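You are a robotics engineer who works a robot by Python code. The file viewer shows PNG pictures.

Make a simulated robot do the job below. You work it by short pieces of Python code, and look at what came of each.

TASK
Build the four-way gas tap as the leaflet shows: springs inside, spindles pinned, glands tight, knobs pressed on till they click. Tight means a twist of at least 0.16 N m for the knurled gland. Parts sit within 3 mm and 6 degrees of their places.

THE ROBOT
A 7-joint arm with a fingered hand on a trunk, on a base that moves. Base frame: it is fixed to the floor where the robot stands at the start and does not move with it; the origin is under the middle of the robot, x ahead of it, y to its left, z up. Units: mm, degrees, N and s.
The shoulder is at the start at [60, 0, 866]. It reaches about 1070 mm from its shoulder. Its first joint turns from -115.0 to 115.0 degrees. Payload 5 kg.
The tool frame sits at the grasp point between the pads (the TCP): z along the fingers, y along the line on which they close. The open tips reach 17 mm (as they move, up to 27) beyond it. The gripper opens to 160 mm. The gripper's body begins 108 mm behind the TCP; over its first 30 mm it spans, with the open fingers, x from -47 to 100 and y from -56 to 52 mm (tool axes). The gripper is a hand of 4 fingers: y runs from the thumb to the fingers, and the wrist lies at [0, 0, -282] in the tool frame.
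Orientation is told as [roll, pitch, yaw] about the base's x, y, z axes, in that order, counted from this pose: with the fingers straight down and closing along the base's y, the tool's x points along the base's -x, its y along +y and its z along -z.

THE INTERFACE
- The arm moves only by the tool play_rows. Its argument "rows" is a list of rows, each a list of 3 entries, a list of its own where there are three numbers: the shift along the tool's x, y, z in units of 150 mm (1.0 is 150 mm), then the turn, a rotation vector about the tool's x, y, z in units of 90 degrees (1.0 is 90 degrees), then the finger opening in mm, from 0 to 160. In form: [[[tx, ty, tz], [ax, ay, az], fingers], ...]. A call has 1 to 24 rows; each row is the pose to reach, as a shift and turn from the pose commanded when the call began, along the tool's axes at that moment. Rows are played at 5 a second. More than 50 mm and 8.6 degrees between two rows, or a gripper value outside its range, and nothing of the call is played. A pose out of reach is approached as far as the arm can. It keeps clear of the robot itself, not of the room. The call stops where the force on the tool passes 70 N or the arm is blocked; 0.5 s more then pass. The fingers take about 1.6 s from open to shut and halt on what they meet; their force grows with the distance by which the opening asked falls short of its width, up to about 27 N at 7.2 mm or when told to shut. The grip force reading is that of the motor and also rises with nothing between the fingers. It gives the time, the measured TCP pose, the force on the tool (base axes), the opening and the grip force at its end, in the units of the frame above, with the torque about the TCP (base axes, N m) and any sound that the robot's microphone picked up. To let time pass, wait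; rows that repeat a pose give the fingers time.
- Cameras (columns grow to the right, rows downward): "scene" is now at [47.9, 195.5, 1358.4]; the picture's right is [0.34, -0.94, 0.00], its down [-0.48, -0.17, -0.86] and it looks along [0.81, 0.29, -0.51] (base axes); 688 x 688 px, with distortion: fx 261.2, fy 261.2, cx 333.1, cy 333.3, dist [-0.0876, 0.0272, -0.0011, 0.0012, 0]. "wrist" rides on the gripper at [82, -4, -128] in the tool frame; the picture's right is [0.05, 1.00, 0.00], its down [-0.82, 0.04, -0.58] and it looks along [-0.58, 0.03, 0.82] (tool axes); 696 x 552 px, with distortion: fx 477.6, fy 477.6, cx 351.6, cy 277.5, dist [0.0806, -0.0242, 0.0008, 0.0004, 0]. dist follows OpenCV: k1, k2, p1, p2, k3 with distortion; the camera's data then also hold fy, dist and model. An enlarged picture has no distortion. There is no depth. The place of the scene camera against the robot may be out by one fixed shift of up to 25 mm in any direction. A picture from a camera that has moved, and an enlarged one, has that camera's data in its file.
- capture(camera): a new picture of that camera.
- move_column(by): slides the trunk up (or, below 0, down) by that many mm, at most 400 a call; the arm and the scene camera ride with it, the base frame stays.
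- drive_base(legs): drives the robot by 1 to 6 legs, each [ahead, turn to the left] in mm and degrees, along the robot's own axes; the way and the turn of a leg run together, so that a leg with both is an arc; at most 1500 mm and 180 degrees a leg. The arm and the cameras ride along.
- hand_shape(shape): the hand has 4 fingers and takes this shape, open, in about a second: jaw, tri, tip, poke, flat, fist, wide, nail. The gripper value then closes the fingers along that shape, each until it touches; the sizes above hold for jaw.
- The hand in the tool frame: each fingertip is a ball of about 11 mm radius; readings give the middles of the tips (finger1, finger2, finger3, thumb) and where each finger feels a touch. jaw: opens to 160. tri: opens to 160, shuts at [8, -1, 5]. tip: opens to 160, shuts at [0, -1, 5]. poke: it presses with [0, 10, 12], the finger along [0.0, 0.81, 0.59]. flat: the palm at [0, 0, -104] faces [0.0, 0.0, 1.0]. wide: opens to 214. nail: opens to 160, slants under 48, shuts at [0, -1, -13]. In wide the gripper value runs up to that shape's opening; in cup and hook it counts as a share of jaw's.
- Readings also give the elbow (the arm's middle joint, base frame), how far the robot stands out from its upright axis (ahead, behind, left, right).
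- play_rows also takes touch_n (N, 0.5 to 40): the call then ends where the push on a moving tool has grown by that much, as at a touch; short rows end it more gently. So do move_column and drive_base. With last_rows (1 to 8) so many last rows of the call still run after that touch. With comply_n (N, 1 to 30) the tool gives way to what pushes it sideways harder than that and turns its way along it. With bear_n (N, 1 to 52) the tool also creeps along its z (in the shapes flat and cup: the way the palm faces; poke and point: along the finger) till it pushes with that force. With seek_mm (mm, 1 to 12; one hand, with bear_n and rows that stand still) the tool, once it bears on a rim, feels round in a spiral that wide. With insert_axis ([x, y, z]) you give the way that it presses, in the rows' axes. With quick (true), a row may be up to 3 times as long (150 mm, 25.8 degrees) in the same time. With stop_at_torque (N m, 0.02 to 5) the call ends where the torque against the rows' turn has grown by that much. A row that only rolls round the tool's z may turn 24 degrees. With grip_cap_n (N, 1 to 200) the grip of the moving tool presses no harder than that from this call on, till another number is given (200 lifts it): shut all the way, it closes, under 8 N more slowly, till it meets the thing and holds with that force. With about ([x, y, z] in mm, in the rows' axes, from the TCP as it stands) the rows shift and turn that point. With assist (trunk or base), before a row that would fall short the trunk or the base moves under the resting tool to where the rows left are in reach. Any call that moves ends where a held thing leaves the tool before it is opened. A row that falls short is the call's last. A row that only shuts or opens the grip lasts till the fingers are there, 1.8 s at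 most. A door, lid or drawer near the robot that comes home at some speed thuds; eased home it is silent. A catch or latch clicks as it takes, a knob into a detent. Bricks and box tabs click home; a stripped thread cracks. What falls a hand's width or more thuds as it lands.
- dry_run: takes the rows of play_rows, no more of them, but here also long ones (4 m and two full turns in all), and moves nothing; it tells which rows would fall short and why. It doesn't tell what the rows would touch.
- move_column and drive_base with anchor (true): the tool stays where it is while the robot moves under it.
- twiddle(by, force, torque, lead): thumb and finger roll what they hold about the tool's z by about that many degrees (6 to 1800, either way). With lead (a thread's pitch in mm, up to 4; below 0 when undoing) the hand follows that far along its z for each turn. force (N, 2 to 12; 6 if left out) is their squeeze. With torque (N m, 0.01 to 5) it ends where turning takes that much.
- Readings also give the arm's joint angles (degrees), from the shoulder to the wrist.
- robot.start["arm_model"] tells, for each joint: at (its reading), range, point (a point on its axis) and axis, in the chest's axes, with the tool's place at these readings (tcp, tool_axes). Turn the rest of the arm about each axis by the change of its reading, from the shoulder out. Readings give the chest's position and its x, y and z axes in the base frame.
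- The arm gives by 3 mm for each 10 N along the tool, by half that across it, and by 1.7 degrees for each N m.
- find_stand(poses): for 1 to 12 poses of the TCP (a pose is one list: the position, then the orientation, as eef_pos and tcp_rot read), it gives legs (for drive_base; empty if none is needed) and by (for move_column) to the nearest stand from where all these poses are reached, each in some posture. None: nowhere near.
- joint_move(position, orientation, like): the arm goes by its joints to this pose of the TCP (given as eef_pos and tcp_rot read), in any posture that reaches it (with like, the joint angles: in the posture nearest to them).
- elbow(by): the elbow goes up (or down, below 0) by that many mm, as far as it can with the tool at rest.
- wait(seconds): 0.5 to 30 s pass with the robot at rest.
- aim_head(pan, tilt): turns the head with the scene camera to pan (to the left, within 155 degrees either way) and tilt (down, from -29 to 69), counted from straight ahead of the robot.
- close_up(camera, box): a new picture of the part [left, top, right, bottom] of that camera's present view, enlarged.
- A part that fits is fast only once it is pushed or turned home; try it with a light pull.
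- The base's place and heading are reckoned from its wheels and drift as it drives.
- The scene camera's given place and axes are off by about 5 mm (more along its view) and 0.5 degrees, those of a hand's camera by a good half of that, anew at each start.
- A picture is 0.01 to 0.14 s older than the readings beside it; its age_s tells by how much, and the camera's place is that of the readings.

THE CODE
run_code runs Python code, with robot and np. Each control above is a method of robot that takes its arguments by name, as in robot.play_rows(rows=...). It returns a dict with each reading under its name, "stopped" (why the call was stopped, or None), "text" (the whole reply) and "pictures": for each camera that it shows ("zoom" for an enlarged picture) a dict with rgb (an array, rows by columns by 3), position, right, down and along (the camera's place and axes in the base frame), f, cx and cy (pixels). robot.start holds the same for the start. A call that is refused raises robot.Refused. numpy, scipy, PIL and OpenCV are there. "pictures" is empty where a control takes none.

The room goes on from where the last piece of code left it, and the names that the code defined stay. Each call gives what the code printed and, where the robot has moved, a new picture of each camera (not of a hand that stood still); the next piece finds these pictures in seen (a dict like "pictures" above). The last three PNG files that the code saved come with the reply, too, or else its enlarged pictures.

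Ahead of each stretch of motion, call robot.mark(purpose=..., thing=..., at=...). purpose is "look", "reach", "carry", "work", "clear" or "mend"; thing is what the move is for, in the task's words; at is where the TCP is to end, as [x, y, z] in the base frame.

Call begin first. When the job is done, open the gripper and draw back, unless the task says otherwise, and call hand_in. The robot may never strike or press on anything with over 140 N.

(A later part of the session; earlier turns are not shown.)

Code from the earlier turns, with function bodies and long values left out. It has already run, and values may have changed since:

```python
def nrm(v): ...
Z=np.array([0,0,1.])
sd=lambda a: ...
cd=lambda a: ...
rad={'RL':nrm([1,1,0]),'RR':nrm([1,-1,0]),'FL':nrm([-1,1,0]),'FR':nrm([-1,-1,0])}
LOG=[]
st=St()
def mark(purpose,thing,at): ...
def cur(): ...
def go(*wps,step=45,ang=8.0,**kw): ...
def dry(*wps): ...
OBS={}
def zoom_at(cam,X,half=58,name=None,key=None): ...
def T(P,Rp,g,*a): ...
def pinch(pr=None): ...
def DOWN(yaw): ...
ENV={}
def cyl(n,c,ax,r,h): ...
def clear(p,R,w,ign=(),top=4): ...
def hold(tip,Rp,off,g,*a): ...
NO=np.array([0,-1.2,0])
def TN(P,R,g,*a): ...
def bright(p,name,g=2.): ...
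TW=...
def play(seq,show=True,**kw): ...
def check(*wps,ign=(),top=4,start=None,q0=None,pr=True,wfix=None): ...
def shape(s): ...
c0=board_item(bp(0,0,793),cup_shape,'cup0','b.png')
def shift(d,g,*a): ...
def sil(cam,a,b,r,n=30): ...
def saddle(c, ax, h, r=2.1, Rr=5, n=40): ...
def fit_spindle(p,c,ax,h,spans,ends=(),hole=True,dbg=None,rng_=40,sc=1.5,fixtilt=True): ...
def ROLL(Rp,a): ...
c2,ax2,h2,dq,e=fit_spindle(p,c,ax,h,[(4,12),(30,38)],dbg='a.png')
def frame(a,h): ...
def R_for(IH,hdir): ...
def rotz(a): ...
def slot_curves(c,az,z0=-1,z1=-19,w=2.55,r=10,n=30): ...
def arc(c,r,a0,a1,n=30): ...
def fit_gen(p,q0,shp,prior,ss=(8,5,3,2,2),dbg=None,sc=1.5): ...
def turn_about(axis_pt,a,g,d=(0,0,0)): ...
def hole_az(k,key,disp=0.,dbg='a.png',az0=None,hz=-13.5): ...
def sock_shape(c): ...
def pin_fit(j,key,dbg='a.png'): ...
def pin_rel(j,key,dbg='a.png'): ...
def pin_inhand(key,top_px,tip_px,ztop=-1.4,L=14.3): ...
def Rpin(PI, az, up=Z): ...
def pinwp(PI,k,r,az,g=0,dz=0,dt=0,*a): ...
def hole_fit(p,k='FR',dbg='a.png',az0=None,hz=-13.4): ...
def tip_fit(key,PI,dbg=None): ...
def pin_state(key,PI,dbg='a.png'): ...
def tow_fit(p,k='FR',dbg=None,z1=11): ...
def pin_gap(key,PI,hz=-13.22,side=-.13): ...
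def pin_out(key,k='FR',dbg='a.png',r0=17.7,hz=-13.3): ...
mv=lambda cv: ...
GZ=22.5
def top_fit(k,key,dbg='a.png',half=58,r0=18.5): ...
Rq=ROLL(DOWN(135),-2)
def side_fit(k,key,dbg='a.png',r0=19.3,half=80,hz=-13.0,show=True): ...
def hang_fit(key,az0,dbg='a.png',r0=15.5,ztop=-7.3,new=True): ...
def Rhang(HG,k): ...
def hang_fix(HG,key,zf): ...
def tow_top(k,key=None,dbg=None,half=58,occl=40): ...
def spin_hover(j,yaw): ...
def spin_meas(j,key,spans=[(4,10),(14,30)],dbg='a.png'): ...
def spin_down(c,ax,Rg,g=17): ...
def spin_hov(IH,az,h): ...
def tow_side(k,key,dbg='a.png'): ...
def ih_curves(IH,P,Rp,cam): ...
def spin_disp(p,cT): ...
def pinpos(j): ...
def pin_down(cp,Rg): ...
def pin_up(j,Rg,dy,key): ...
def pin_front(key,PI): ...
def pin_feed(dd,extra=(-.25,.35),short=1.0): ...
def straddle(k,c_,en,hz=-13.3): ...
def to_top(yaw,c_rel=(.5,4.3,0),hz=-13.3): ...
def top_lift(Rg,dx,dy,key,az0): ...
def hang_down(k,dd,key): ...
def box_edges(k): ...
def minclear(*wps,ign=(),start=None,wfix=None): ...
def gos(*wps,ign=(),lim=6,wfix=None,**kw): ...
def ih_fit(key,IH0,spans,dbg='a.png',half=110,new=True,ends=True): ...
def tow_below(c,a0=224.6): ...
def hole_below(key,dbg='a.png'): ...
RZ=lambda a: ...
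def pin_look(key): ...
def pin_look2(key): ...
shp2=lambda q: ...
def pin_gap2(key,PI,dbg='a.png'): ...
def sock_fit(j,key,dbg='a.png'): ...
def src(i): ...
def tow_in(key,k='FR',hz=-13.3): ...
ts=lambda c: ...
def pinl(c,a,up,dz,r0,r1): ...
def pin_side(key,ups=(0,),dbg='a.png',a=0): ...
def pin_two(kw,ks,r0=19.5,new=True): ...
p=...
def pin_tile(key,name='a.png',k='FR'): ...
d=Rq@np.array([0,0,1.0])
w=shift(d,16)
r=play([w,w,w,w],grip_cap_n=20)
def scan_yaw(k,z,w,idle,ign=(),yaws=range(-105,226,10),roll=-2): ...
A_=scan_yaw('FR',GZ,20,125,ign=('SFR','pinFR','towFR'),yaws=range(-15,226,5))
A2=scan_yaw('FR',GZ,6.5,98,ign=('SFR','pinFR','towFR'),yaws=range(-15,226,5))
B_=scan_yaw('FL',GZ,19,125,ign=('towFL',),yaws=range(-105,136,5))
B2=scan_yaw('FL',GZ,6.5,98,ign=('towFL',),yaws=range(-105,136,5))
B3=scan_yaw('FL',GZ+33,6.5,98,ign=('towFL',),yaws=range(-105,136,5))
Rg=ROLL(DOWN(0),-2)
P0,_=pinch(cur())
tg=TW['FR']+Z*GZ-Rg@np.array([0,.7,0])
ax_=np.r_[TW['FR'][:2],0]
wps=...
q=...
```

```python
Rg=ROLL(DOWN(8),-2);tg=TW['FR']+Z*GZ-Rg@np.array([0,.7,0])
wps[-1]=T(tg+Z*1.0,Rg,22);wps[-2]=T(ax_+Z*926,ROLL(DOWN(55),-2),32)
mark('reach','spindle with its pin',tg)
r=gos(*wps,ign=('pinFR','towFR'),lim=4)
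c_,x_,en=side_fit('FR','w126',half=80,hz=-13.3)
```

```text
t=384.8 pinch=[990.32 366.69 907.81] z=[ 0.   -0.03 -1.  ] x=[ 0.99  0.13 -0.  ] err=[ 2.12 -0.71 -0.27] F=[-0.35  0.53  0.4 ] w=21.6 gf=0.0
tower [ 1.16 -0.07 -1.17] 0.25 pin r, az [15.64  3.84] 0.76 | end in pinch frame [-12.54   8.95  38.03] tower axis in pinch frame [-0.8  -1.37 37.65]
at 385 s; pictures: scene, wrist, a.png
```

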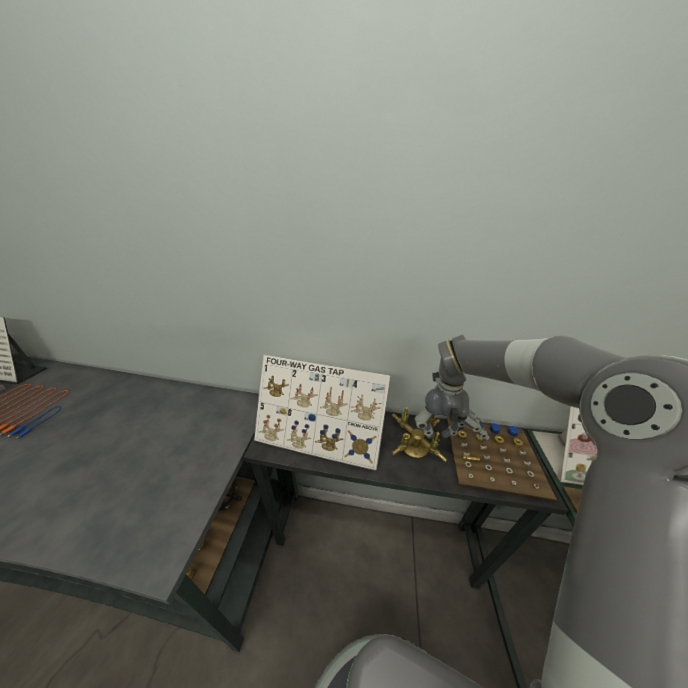

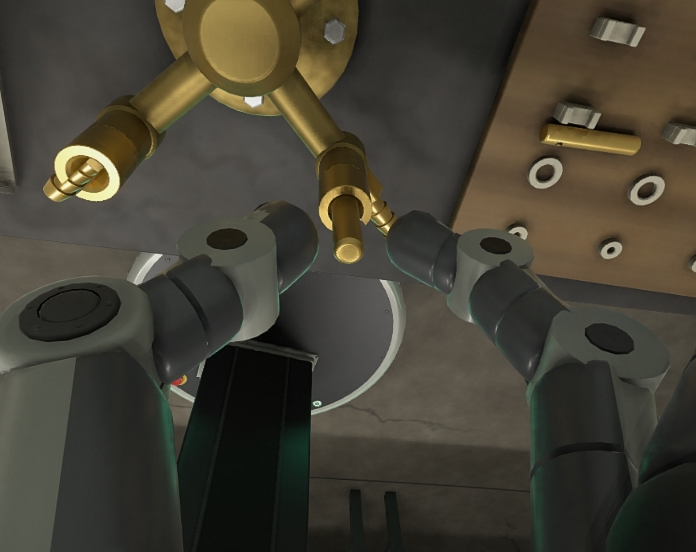

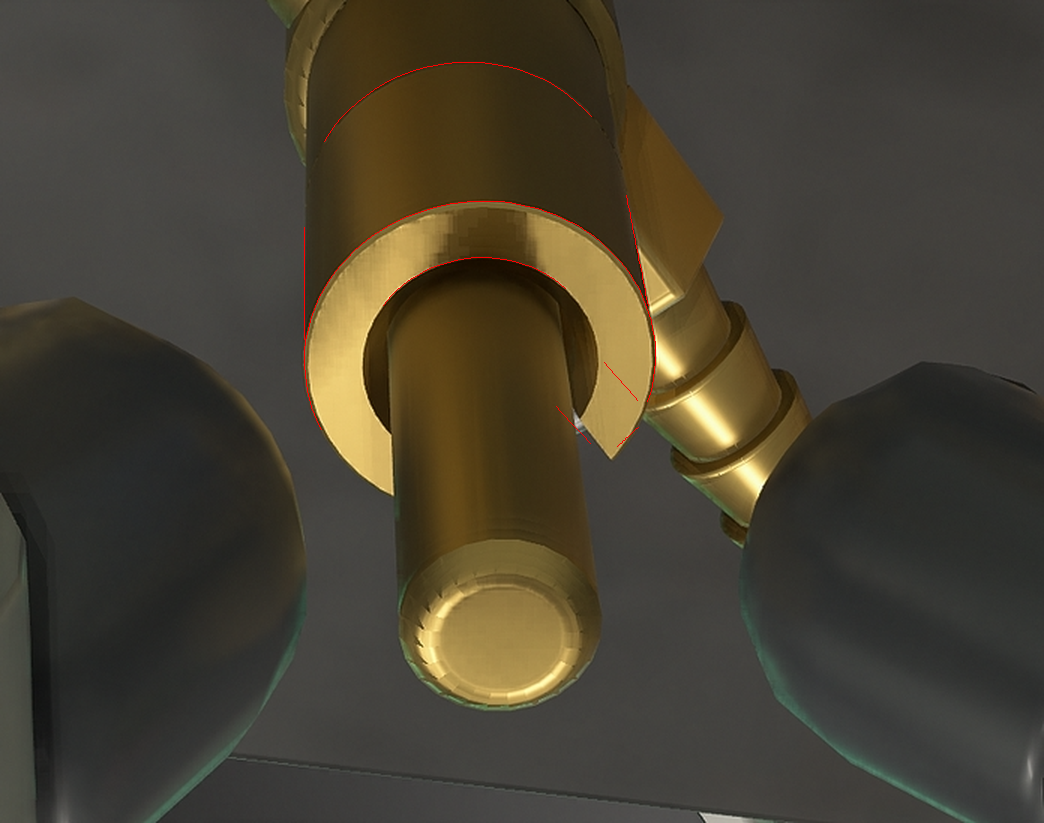

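```python
dc=Rg@np.array([-.8,-.7,1.6]);w=shift(dc,0)
r=play([w,w],grip_cap_n=5)
mark('carry','spindle with its pin',cur()[0]+Z*34)
r=go(shift(Z*6,0,3),shift(Z*35,0,8),touch_n=3)
ENV.pop('SFR',None);ENV.pop('pinFR',None);st.idle=100
HG=hang_fit('w127',143,r0=13.2)
bright(OBS['w127'],'b.png',1.8)
```

```text
t=385.6 pinch=[987.65 367.48 907.44] z=[ 0.01 -0.03 -1.  ] x=[0.99 0.14 0.  ] err=[ 0.33 -0.44  0.99] F=[-0.63 -0.01  0.6 ] w=3.8 gf=4.6
   | touch: [-, [1.4, 5.6, 7.2], -, [0.3, -5.2, 5.4]]
t=387.6 pinch=[990.37 366.96 942.97] z=[ 0.01 -0.04 -1.  ] x=[0.99 0.13 0.  ] err=[ 3.05 -0.95  1.52] F=[ 0.07 -0.44 -0.6 ] w=3.6 gf=5.3
   | touch: [-, [0.6, 4.7, 6.7], -, [0.7, -5.2, 5.6]]
q [  1.75   0.47  -0.17  -2.71  -7.55 145.32  14.12] 0.33 foot [ 1.61 -1.64 44.4 ]
at 388 s; pictures: scene, wrist, a.png, b.png
```

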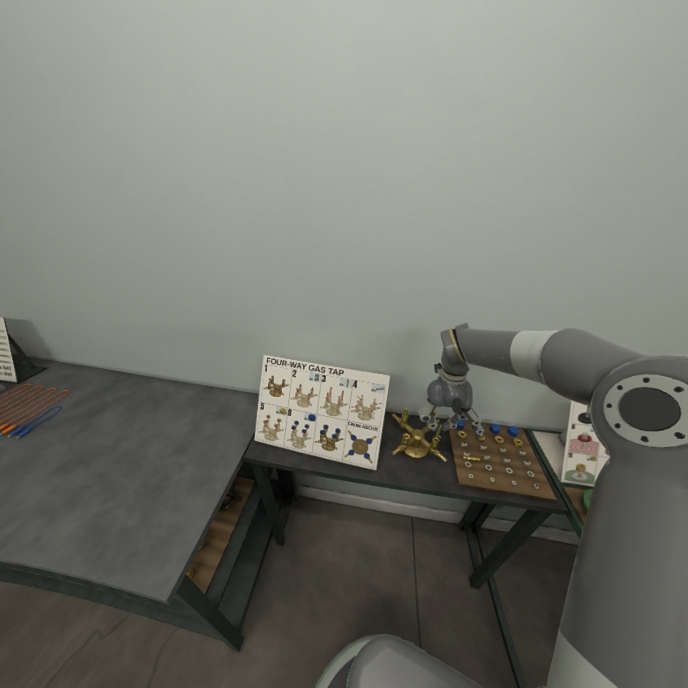

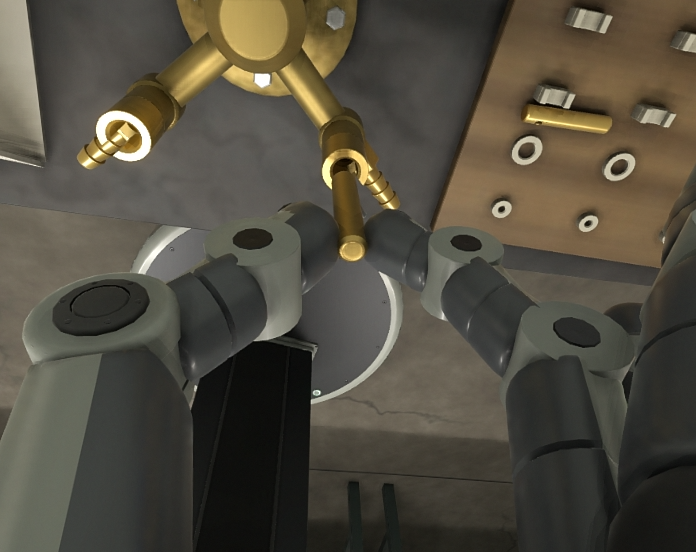

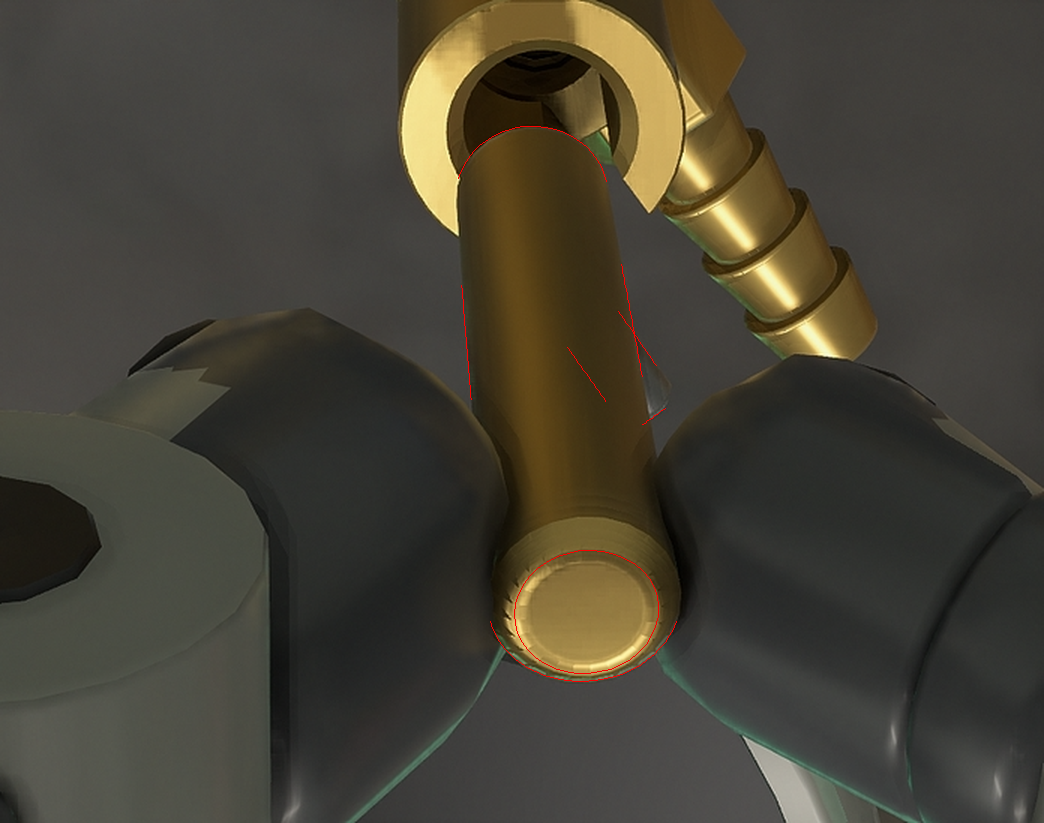

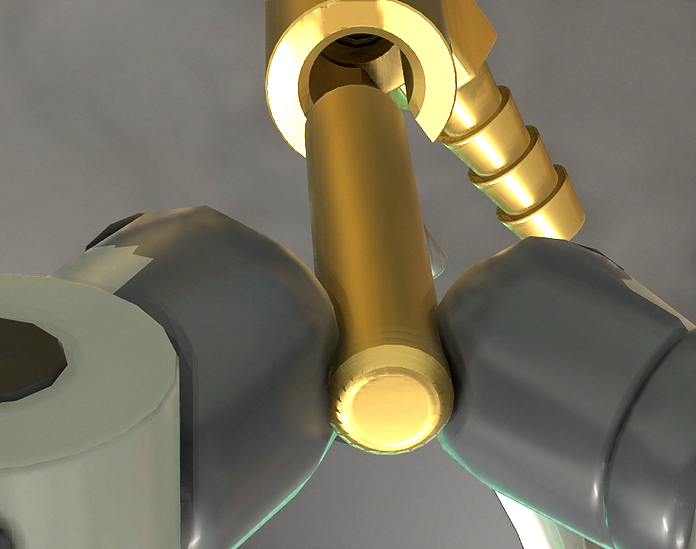

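```python
HG=hang_fix(HG,'w127',45.9)
c,e_=tow_top('FR');P,Rp=pinch();print('FR - foot',c-(P+Rp@HG[0]),e_,'in hand axes',Rp.T@(c-(P+Rp@HG[0])))
Rd=Rhang(HG,'FL');print(np.degrees(np.arctan2(Rd[1,0],Rd[0,0])),Rd[:,2])
P,Rp=pinch(cur())
wps=[T([986,410,P[2]+5],ROLL(DOWN(-38),-2),0),hold(TW['FL']+Z*10-np.array([0.5,0,0]),Rd,HG[0],0)]
q=check(*wps,wfix=6.5);check(hold(TW['FL']-Z*23,Rd,HG[0],0),start=wps[-1][:2],q0=q,wfix=6.5,top=6)
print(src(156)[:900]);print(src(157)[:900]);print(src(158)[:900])
```

```text
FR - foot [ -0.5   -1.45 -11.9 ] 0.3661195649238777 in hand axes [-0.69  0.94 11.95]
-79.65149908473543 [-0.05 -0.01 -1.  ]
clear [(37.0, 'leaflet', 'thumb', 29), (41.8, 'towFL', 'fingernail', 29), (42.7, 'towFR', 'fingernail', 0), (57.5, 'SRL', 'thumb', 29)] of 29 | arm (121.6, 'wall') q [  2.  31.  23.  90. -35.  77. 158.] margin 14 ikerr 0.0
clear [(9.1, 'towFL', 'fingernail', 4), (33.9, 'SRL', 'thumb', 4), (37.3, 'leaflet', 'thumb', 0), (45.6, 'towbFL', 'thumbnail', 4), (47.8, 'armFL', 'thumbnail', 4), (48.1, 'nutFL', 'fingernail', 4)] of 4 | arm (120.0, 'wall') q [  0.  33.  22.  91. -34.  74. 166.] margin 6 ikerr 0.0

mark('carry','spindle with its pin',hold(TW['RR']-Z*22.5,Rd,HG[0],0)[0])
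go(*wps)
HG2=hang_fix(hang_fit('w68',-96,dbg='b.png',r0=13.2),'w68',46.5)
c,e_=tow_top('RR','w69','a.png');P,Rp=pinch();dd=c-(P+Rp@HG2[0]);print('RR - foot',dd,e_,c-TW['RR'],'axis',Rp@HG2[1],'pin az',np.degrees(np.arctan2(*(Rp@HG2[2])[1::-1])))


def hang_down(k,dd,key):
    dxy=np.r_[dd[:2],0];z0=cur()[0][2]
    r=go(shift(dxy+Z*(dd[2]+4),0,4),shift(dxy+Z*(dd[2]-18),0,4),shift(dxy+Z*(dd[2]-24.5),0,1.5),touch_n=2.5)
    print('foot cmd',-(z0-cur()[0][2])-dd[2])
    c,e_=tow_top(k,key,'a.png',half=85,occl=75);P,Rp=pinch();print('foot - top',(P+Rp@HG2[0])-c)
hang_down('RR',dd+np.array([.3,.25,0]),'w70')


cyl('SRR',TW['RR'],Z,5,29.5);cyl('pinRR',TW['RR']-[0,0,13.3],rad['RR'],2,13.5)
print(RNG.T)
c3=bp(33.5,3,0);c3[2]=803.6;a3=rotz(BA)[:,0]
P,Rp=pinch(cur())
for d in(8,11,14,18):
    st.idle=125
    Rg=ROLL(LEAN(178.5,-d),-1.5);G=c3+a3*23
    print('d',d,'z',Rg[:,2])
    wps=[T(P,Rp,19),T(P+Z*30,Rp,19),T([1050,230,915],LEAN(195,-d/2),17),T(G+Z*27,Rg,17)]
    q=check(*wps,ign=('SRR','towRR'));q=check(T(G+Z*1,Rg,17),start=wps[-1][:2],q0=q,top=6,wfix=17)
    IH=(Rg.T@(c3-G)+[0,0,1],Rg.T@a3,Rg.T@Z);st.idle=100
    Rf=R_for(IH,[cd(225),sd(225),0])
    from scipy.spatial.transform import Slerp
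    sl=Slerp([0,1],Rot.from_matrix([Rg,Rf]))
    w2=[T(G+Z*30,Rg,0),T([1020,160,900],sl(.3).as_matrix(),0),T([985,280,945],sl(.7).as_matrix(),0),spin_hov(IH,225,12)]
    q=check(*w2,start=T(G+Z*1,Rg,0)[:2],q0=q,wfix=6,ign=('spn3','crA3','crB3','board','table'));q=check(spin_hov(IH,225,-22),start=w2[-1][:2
at 388 s; pictures: 971_zoom.png
```

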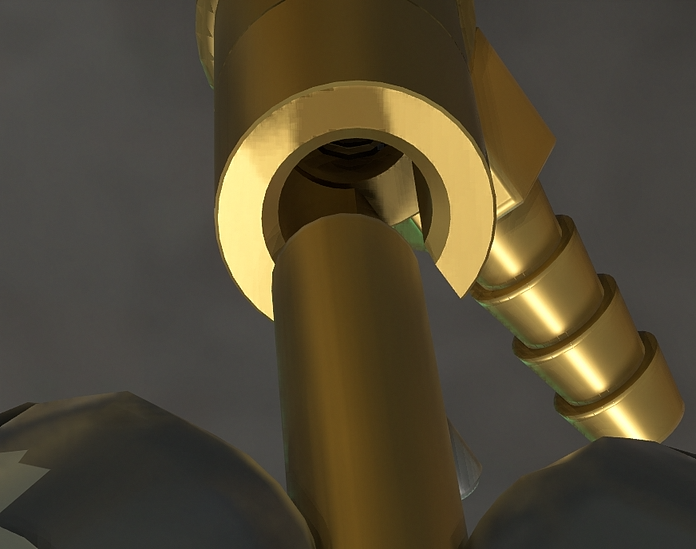

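```python
h=np.array([cd(143.3),sd(143.3),0]);HG=(HG[0],HG[1],nrm(h-HG[1]*(h@HG[1])))
Rd=Rhang(HG,'FL')
wps=[T([986,410,P[2]+4],ROLL(DOWN(-38),-2),0),hold(TW['FL']+Z*10-np.array([0.5,0,0]),Rd,HG[0],0)]
mark('carry','spindle with its pin',hold(TW['FL']-Z*22.5,Rd,HG[0],0)[0])
go(*wps)
HG2=hang_fix(hang_fit('w128',143,dbg='b.png',r0=13.2),'w128',45.9)
c,e_=tow_top('FL','w129','a.png');P,Rp=pinch();dd=c-(P+Rp@HG2[0]);print('FL - foot',dd,e_,c-TW['FL'],'axis',Rp@HG2[1],'pin az',np.degrees(np.arctan2(*(Rp@HG2[2])[1::-1])))
```

```text
t=390.4 pinch=[989.85 454.71 940.66] z=[-0.05 -0.01 -1.  ] x=[ 0.14 -0.99  0.  ] err=[ 1.64 -0.8   0.14] F=[-0.6   0.09 -0.2 ] w=3.6 gf=5.0
   | touch: [-, [0.9, 5.3, 6.9], -, [0.5, -5.3, 4.6]]
q [  1.62   0.37  -0.02  -2.55  -7.29 145.16  13.72] 0.29 foot [ 1.6  -1.61 44.67]
FL - foot [ -0.74   1.15 -12.05] 0.4925555945135872 [ 0.39  0.35 -1.91] axis [-0. -0. -1.] pin az 132.82906403270033
at 390 s; pictures: scene, wrist, b.png, a.png
```

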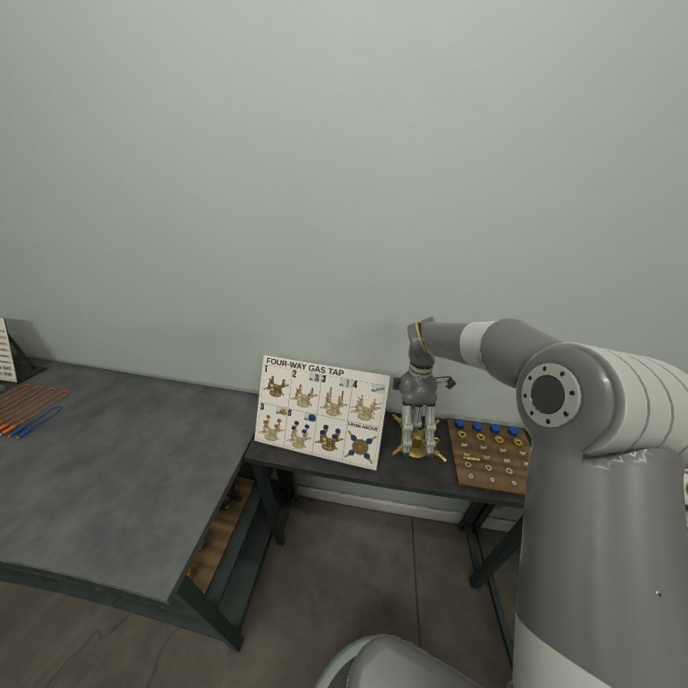

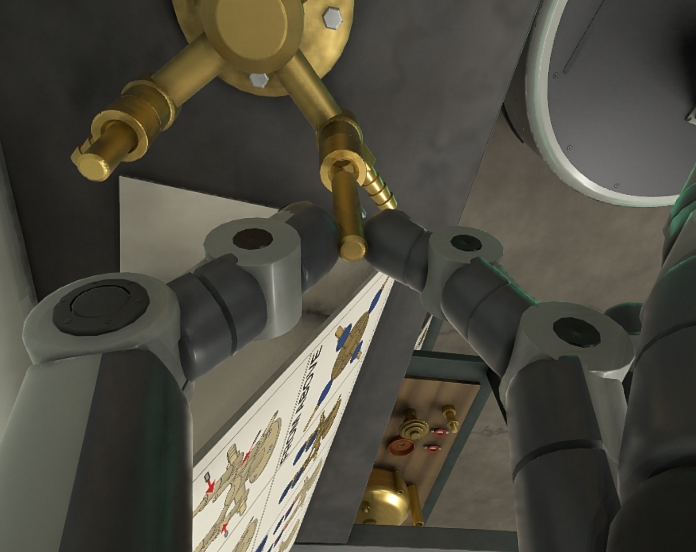

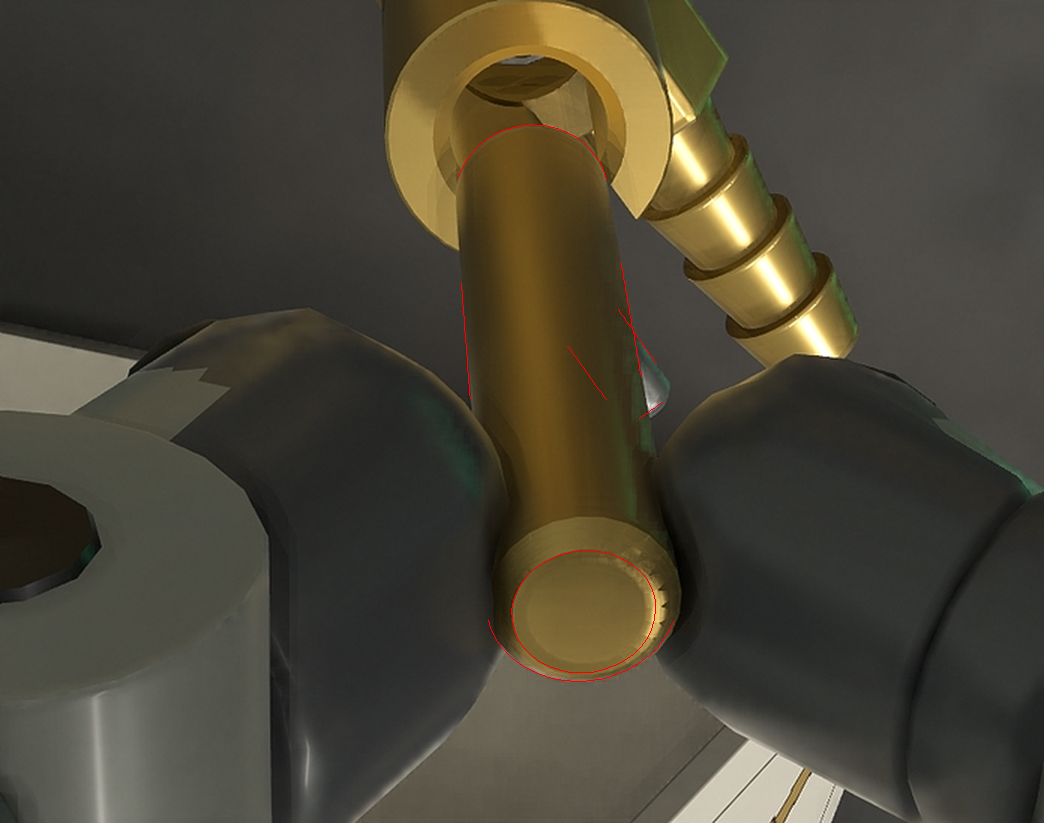

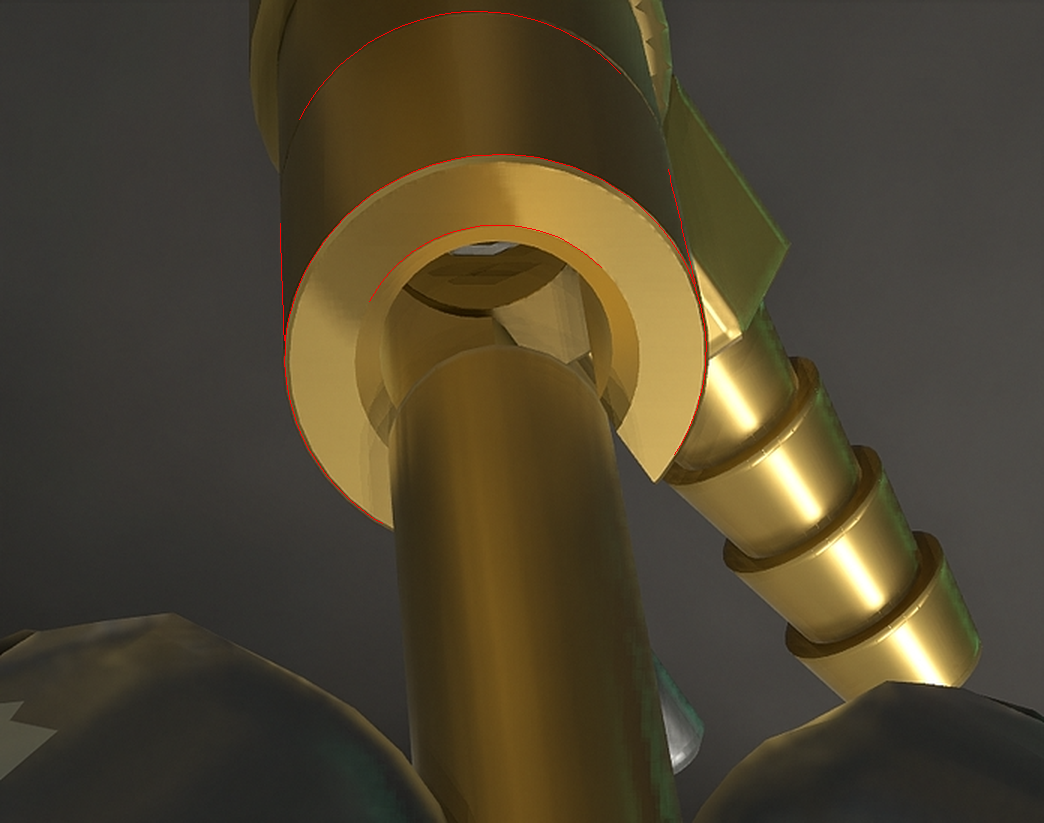

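```python
hang_down('FL',dd+np.array([0,-.25,0]),'w130')
```

```text
t=393.9 pinch=[988.95 456.04 906.6 ] z=[-0.05 -0.01 -1.  ] x=[ 0.15 -0.99  0.  ] err=[ 1.48 -0.37  2.63] F=[-0.06 -0.19  1.6 ] w=3.6 gf=5.3
   | touch: [-, [1.9, 5.3, 6.3], -, [0.7, -4.9, 5.7]]
   | stopped in row 14: the force on the tool changed by as much as was asked; the commanded pose now lies on the row's line, as far along as the tool got
foot cmd -21.787612665870938
foot - top [  0.34   0.19 -23.47]
at 394 s; pictures: scene, wrist, a.png
```

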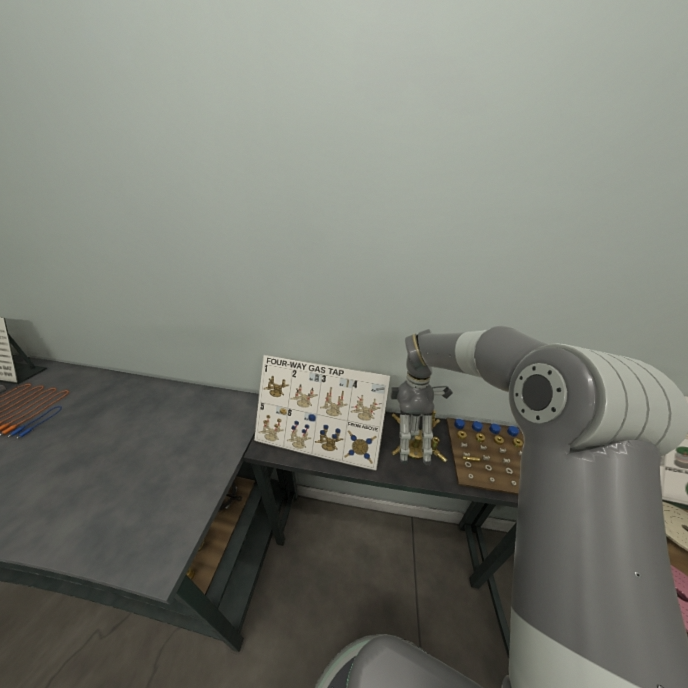

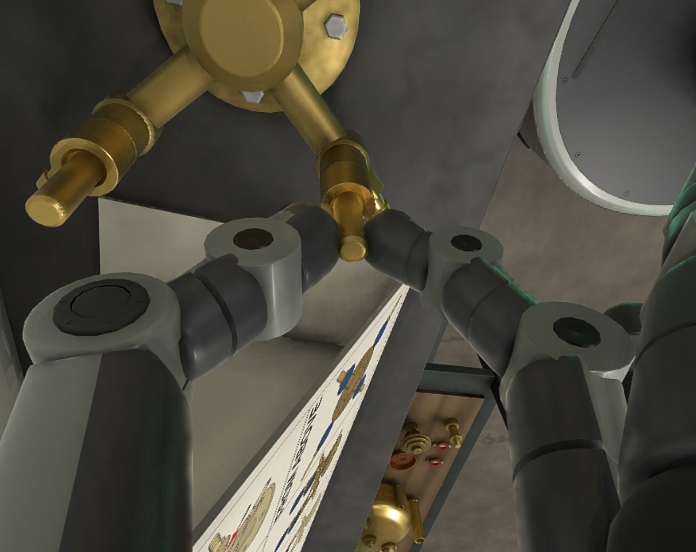

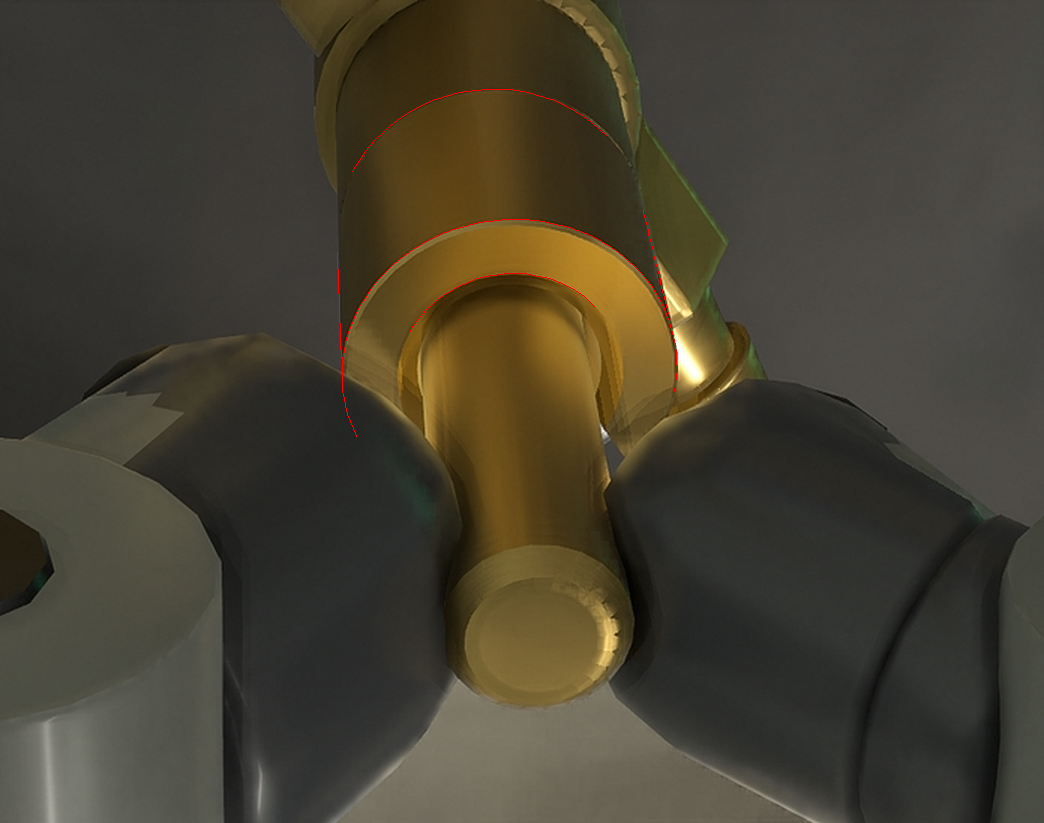

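```python
for l in LOG:
    if l.get('shape')=='nail': print(l['clock'],l['grip_width'],l['finger_force'],l['fingertips'],l.get('touch'),l['force'])
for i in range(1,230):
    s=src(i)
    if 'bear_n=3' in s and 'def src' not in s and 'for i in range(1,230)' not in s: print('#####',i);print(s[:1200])
print(NO)
for k in ('board','fallen','crA0','crB0','crA1','cup0','cup1','sock0','sock1','table'): print(k,ENV[k][1:])
```

```text
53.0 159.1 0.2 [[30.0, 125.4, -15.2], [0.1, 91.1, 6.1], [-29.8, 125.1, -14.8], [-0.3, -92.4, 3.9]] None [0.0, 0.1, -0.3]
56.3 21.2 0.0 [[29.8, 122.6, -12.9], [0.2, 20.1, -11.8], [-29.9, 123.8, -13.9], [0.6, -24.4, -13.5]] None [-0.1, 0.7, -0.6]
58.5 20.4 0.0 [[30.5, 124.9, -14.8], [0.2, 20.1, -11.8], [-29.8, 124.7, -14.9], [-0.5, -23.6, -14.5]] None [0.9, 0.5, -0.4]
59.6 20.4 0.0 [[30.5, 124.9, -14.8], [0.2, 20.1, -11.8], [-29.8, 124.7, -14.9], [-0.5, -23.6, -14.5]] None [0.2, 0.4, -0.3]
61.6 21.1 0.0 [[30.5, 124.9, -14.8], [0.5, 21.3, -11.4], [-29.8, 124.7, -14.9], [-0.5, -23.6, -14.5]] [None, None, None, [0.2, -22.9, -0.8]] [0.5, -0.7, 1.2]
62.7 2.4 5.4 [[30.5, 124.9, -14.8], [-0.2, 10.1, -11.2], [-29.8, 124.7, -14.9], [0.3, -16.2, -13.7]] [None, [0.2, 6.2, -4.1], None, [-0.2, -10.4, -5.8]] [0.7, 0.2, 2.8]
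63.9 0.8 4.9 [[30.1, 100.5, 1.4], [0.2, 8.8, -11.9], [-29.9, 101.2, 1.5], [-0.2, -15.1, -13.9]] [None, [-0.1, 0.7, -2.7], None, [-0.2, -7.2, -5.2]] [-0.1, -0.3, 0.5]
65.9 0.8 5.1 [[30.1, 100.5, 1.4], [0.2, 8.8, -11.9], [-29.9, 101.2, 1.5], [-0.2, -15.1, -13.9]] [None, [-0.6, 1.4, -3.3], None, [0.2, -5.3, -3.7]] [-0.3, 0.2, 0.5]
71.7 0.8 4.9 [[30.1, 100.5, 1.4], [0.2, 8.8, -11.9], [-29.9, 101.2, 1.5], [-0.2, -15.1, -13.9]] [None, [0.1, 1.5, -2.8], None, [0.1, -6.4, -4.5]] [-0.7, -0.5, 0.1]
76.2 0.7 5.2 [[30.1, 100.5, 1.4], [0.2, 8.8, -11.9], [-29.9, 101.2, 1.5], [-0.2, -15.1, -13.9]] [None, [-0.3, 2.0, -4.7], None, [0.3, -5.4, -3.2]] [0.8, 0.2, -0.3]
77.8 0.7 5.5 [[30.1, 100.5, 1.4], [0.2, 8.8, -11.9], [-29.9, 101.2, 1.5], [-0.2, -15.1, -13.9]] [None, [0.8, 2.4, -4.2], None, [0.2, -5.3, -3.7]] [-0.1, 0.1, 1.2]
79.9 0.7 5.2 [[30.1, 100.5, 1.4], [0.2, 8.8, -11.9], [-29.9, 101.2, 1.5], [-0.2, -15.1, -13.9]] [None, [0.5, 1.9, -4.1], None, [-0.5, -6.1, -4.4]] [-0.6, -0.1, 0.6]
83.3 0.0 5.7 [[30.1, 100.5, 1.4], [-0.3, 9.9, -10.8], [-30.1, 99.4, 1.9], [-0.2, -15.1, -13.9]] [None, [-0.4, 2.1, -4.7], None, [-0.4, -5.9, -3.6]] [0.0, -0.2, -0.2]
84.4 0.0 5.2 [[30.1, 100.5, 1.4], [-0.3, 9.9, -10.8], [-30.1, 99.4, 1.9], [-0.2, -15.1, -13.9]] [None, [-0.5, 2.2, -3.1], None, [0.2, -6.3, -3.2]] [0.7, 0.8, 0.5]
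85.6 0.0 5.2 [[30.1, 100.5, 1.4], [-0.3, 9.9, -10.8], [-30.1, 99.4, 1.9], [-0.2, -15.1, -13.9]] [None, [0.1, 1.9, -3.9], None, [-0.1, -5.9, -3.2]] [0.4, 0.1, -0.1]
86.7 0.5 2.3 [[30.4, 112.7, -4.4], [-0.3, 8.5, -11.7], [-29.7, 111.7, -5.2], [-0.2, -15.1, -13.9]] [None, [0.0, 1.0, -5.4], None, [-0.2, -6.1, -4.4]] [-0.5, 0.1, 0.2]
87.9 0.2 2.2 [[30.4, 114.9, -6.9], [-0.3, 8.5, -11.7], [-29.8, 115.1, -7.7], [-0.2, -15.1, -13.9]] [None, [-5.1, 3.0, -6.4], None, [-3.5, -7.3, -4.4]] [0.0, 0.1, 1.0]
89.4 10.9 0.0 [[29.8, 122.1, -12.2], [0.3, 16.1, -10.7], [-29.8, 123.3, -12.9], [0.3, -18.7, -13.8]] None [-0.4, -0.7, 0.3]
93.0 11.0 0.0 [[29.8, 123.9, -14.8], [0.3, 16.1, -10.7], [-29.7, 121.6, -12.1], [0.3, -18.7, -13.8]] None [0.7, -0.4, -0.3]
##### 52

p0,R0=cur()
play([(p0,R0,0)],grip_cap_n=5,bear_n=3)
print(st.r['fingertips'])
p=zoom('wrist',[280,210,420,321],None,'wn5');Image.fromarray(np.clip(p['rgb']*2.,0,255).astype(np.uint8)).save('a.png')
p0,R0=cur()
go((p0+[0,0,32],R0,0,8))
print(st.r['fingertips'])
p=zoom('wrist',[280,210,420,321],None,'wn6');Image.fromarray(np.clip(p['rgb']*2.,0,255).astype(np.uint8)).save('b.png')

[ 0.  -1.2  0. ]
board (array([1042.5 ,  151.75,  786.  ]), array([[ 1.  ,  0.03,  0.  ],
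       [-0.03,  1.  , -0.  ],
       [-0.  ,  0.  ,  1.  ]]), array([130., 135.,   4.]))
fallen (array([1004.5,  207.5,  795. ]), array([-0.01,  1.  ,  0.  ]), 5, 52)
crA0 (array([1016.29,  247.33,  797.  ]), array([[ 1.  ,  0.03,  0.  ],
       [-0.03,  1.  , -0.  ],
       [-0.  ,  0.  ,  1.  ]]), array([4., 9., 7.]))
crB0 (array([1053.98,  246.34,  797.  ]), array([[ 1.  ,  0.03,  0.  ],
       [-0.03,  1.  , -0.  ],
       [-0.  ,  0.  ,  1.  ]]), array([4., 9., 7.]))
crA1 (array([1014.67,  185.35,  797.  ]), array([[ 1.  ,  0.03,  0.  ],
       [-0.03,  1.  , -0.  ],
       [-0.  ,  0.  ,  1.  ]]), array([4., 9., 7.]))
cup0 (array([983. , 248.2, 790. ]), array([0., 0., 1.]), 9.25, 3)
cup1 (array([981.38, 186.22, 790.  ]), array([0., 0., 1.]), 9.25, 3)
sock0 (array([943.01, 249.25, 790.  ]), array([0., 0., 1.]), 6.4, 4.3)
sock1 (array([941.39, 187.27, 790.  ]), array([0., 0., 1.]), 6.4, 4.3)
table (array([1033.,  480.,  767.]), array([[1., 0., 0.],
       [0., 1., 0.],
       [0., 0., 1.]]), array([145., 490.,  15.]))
at 394 s; pictures: none, as the robot has not moved
```

```python
cyl('SFL',TW['FL'],Z,5,29.5);cyl('pinFL',TW['FL']-[0,0,13.3],rad['FL'],2,13.5)
P,Rp=pinch(cur());st.idle=125
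G=np.array([1004.5,216.5,790.])
Rn=DOWN(-89.5)
wps=[T(P,Rp,19),T(P+Z*30,Rp,19),T([992,400,942],DOWN(-84),30),T([1000,300,925],DOWN(-88),60),TN(G+Z*52,Rn,90)]
q=check(*wps,ign=('SFL',))
print(clear(*wps[-1][:2],160))
st.shape='nail'
check(TN(G+Z*1,Rn,20),start=wps[-1][:2],q0=q,top=8,wfix=20,ign=('board',))
st.shape='tip'
print(dry(*wps)['text'][:600] if dry(*wps) else '')
```

```text
clear [(12.6, 'towFL', 'thumbtip', 0), (23.2, 'pinFL', 'fingernail', 0), (24.2, 'SRR', 'thumbnail', 17), (26.3, 'crB0', 'thumbnail', 41)] of 41 | arm (121.0, 'wall') q [ 18.  40.  16.  89. -29.  62. 156.] margin 4 ikerr 0.0
[(23.1, 'gl0', 'thumbnail'), (26.5, 'gl1', 'thumbnail'), (31.6, 'board', 'fingernail'), (32.1, 'knob0', 'thumbnail')]
clear [(2.7, 'crB0', 'thumb', 6), (5.5, 'crB1', 'thumb', 6), (6.4, 'fallen', 'finger', 6), (9.5, 'table', 'finger', 6), (10.1, 'crA0', 'thumb', 6), (11.4, 'crA1', 'thumb', 6), (15.8, 'cup1', 'finger', 5)] of 6 | arm (122.7, 'wall') q [ 18.  45.  15.  89. -29.  55. 158.] margin 14 ikerr 0.0
every row is in reach
fingertips at the last pose, as now bent (base frame): [[798.0, 453.0, 841.0], [877.0, 511.0, 834.0], [784.0, 512.0, 839.0], [904.0, 520.0, 837.0]]
every row is in reach
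fingertips at the last pose, as now bent (base frame): [[798.0, 453.0, 841.0], [877.0, 511.0, 834.0], [784.0, 512.0, 839.0], [904.0, 520.0, 837.0]]
every row is in reach
fingertips at the last pose, as now bent (base frame): [[798.0, 453.0, 841.0], [877.0, 511.0, 834.0], [784.0, 512.0, 839.0], [904.0, 520.0, 837.0]]
at 394 s; pictures: scene, wrist
```

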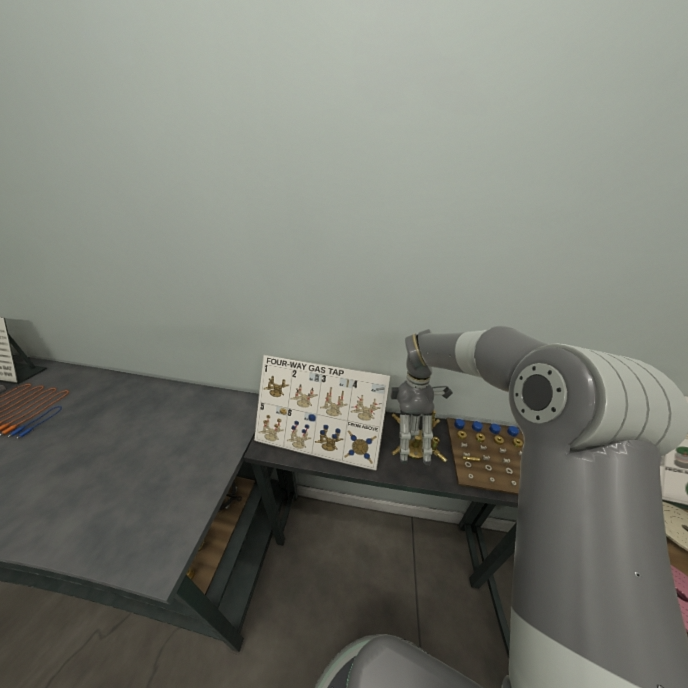

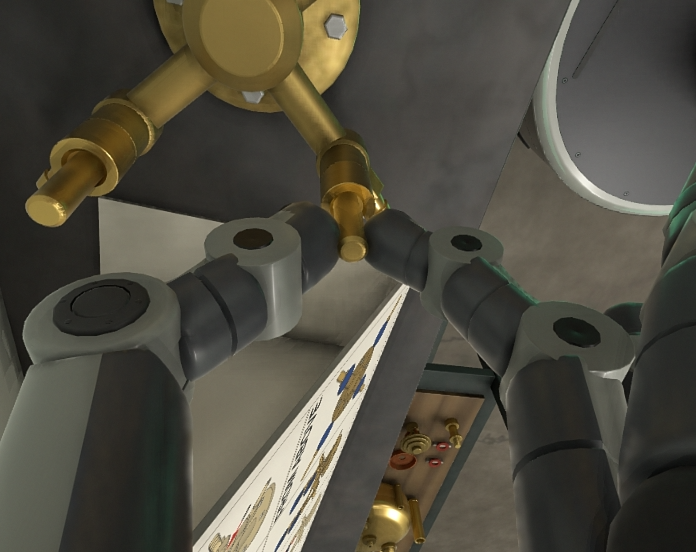

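```python
mark('clear','spindle with its pin',P+Z*30)
r=go(*wps[:2])
try: top_fit('FL','w131',dbg='b.png',r0=13.5)
except Exception as ex_: print(ex_)
mark('reach','lying spindle',G)
r=gos(T([992,400,942],DOWN(-84),60),T([1000,300,925],DOWN(-88),110),TN(G+Z*50,Rn,160),lim=10)
shape('nail')
print(st.r['fingertips'])
a0=np.array([0.01,-1,0]);c0=np.array([1004.1,250.4,795.]);h0=np.array([-sd(50),0,cd(50)])
p=zoom_at('wrist',c0+a0*17,90,None,'w132')
cD,aD,hD,dq,e_=fit_spindle(p,c0,a0,h0,[(-7,12),(14,40)],ends=[(42.9,3.7)],dbg='a.png');print(cD,aD,hD,dq,e_)
```

```text
t=395.6 pinch=[988.39 456.36 935.19] z=[-0.04 -0.01 -1.  ] x=[ 0.15 -0.99 -0.  ] err=[ 0.9  -0.06 -1.5 ] F=[ 0.67 -0.22  0.5 ] w=19.1 gf=0.0
tower [-0.5   0.62 -1.18] 0.26 spindle top [ 0.55  0.28 30.09] 0.61 pin r, az, z [ 13.79  18.88 -11.18] 0.39
Traceback (most recent call last):
  File "code225", line 7, in <module>
    r=gos(T([992,400,942],DOWN(-84),60),T([1000,300,925],DOWN(-88),110),TN(G+Z*50,Rn,160),lim=10)
  File "code161", line 7, in gos
    if m[0]<lim: raise RuntimeError(f'too close: {m}')
                 ^^^^^^^^^^^^^^^^^^^^^^^^^^^^^^^^^^^^^
RuntimeError: too close: (6.8, 'SRR', 'thumbnail')
at 396 s; pictures: scene, wrist, b.png
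```

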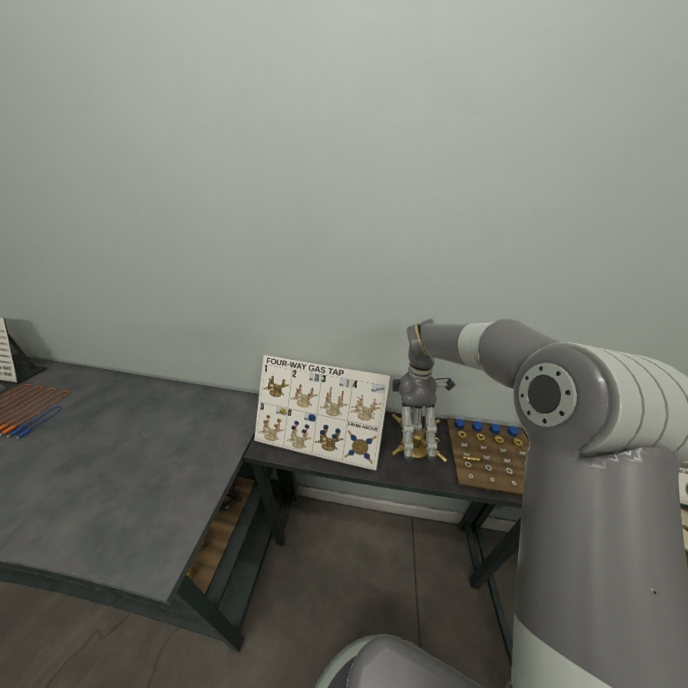

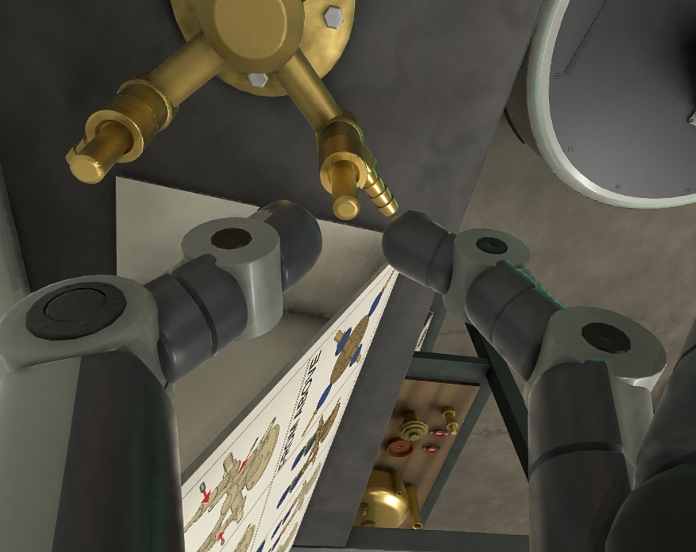

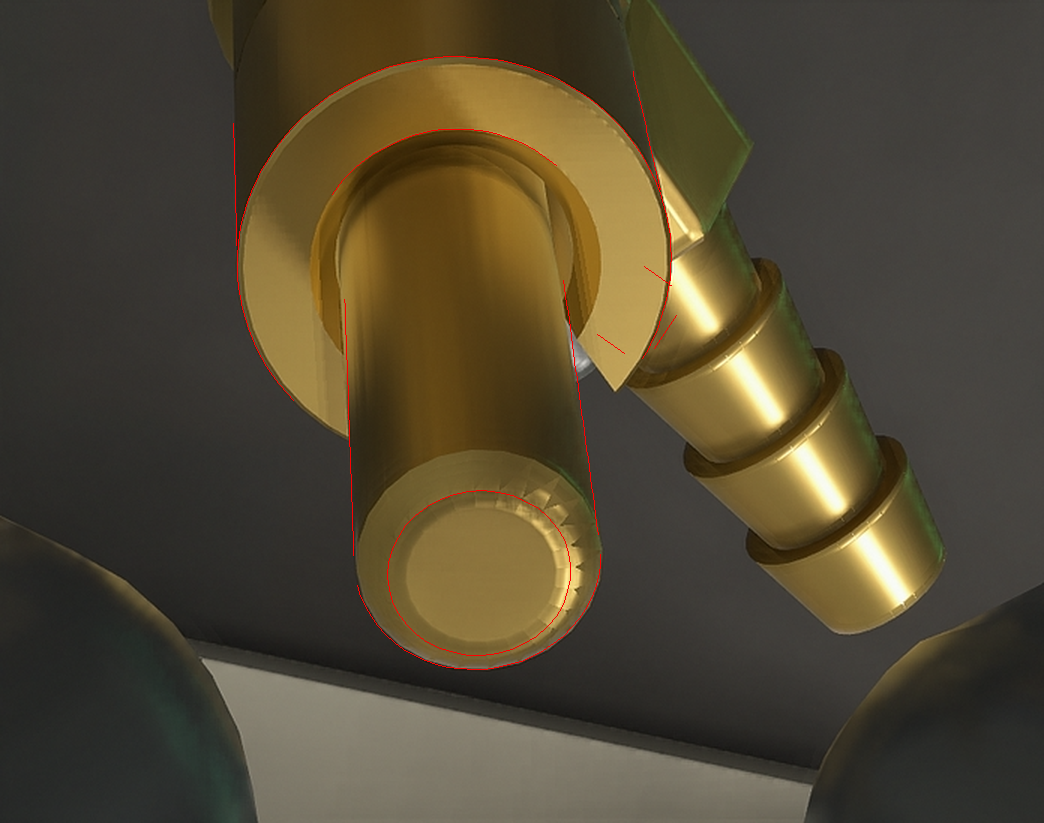

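```python
mark('reach','lying spindle',G)
r=gos(T([992,400,942],DOWN(-84),30),T([998,305,925],DOWN(-88),50),TN(G+Z*50,Rn,160),lim=10)
shape('nail')
print(st.r['fingertips'])
a0=np.array([0.01,-1,0]);c0=np.array([1004.1,250.4,795.]);h0=np.array([-sd(50),0,cd(50)])
p=zoom_at('wrist',c0+a0*17,90,None,'w132')
cD,aD,hD,dq,e_=fit_spindle(p,c0,a0,h0,[(-7,12),(14,40)],ends=[(42.9,3.7)],dbg='a.png');print(cD,aD,hD,dq,e_)
```

```text
t=397.8 pinch=[1004.33  216.31  833.4 ] z=[ 0.02  0.   -1.  ] x=[ 0. -1. -0.] err=[ 0.31 -0.2  -1.4 ] F=[-0.85 -0.67  0.8 ] w=159.6 gf=0.0
[[30.1, 120.9, -10.3], [0.2, 91.0, 7.0], [-28.8, 124.4, -14.1], [-0.1, -92.0, 4.3]]
[1003.54  250.77  795.87] [ 0.01 -1.   -0.  ] [-0.76 -0.01  0.65] [-0.48 -0.16 -0.02] 0.2535358965574678
at 399 s; pictures: scene, wrist, a.png
```

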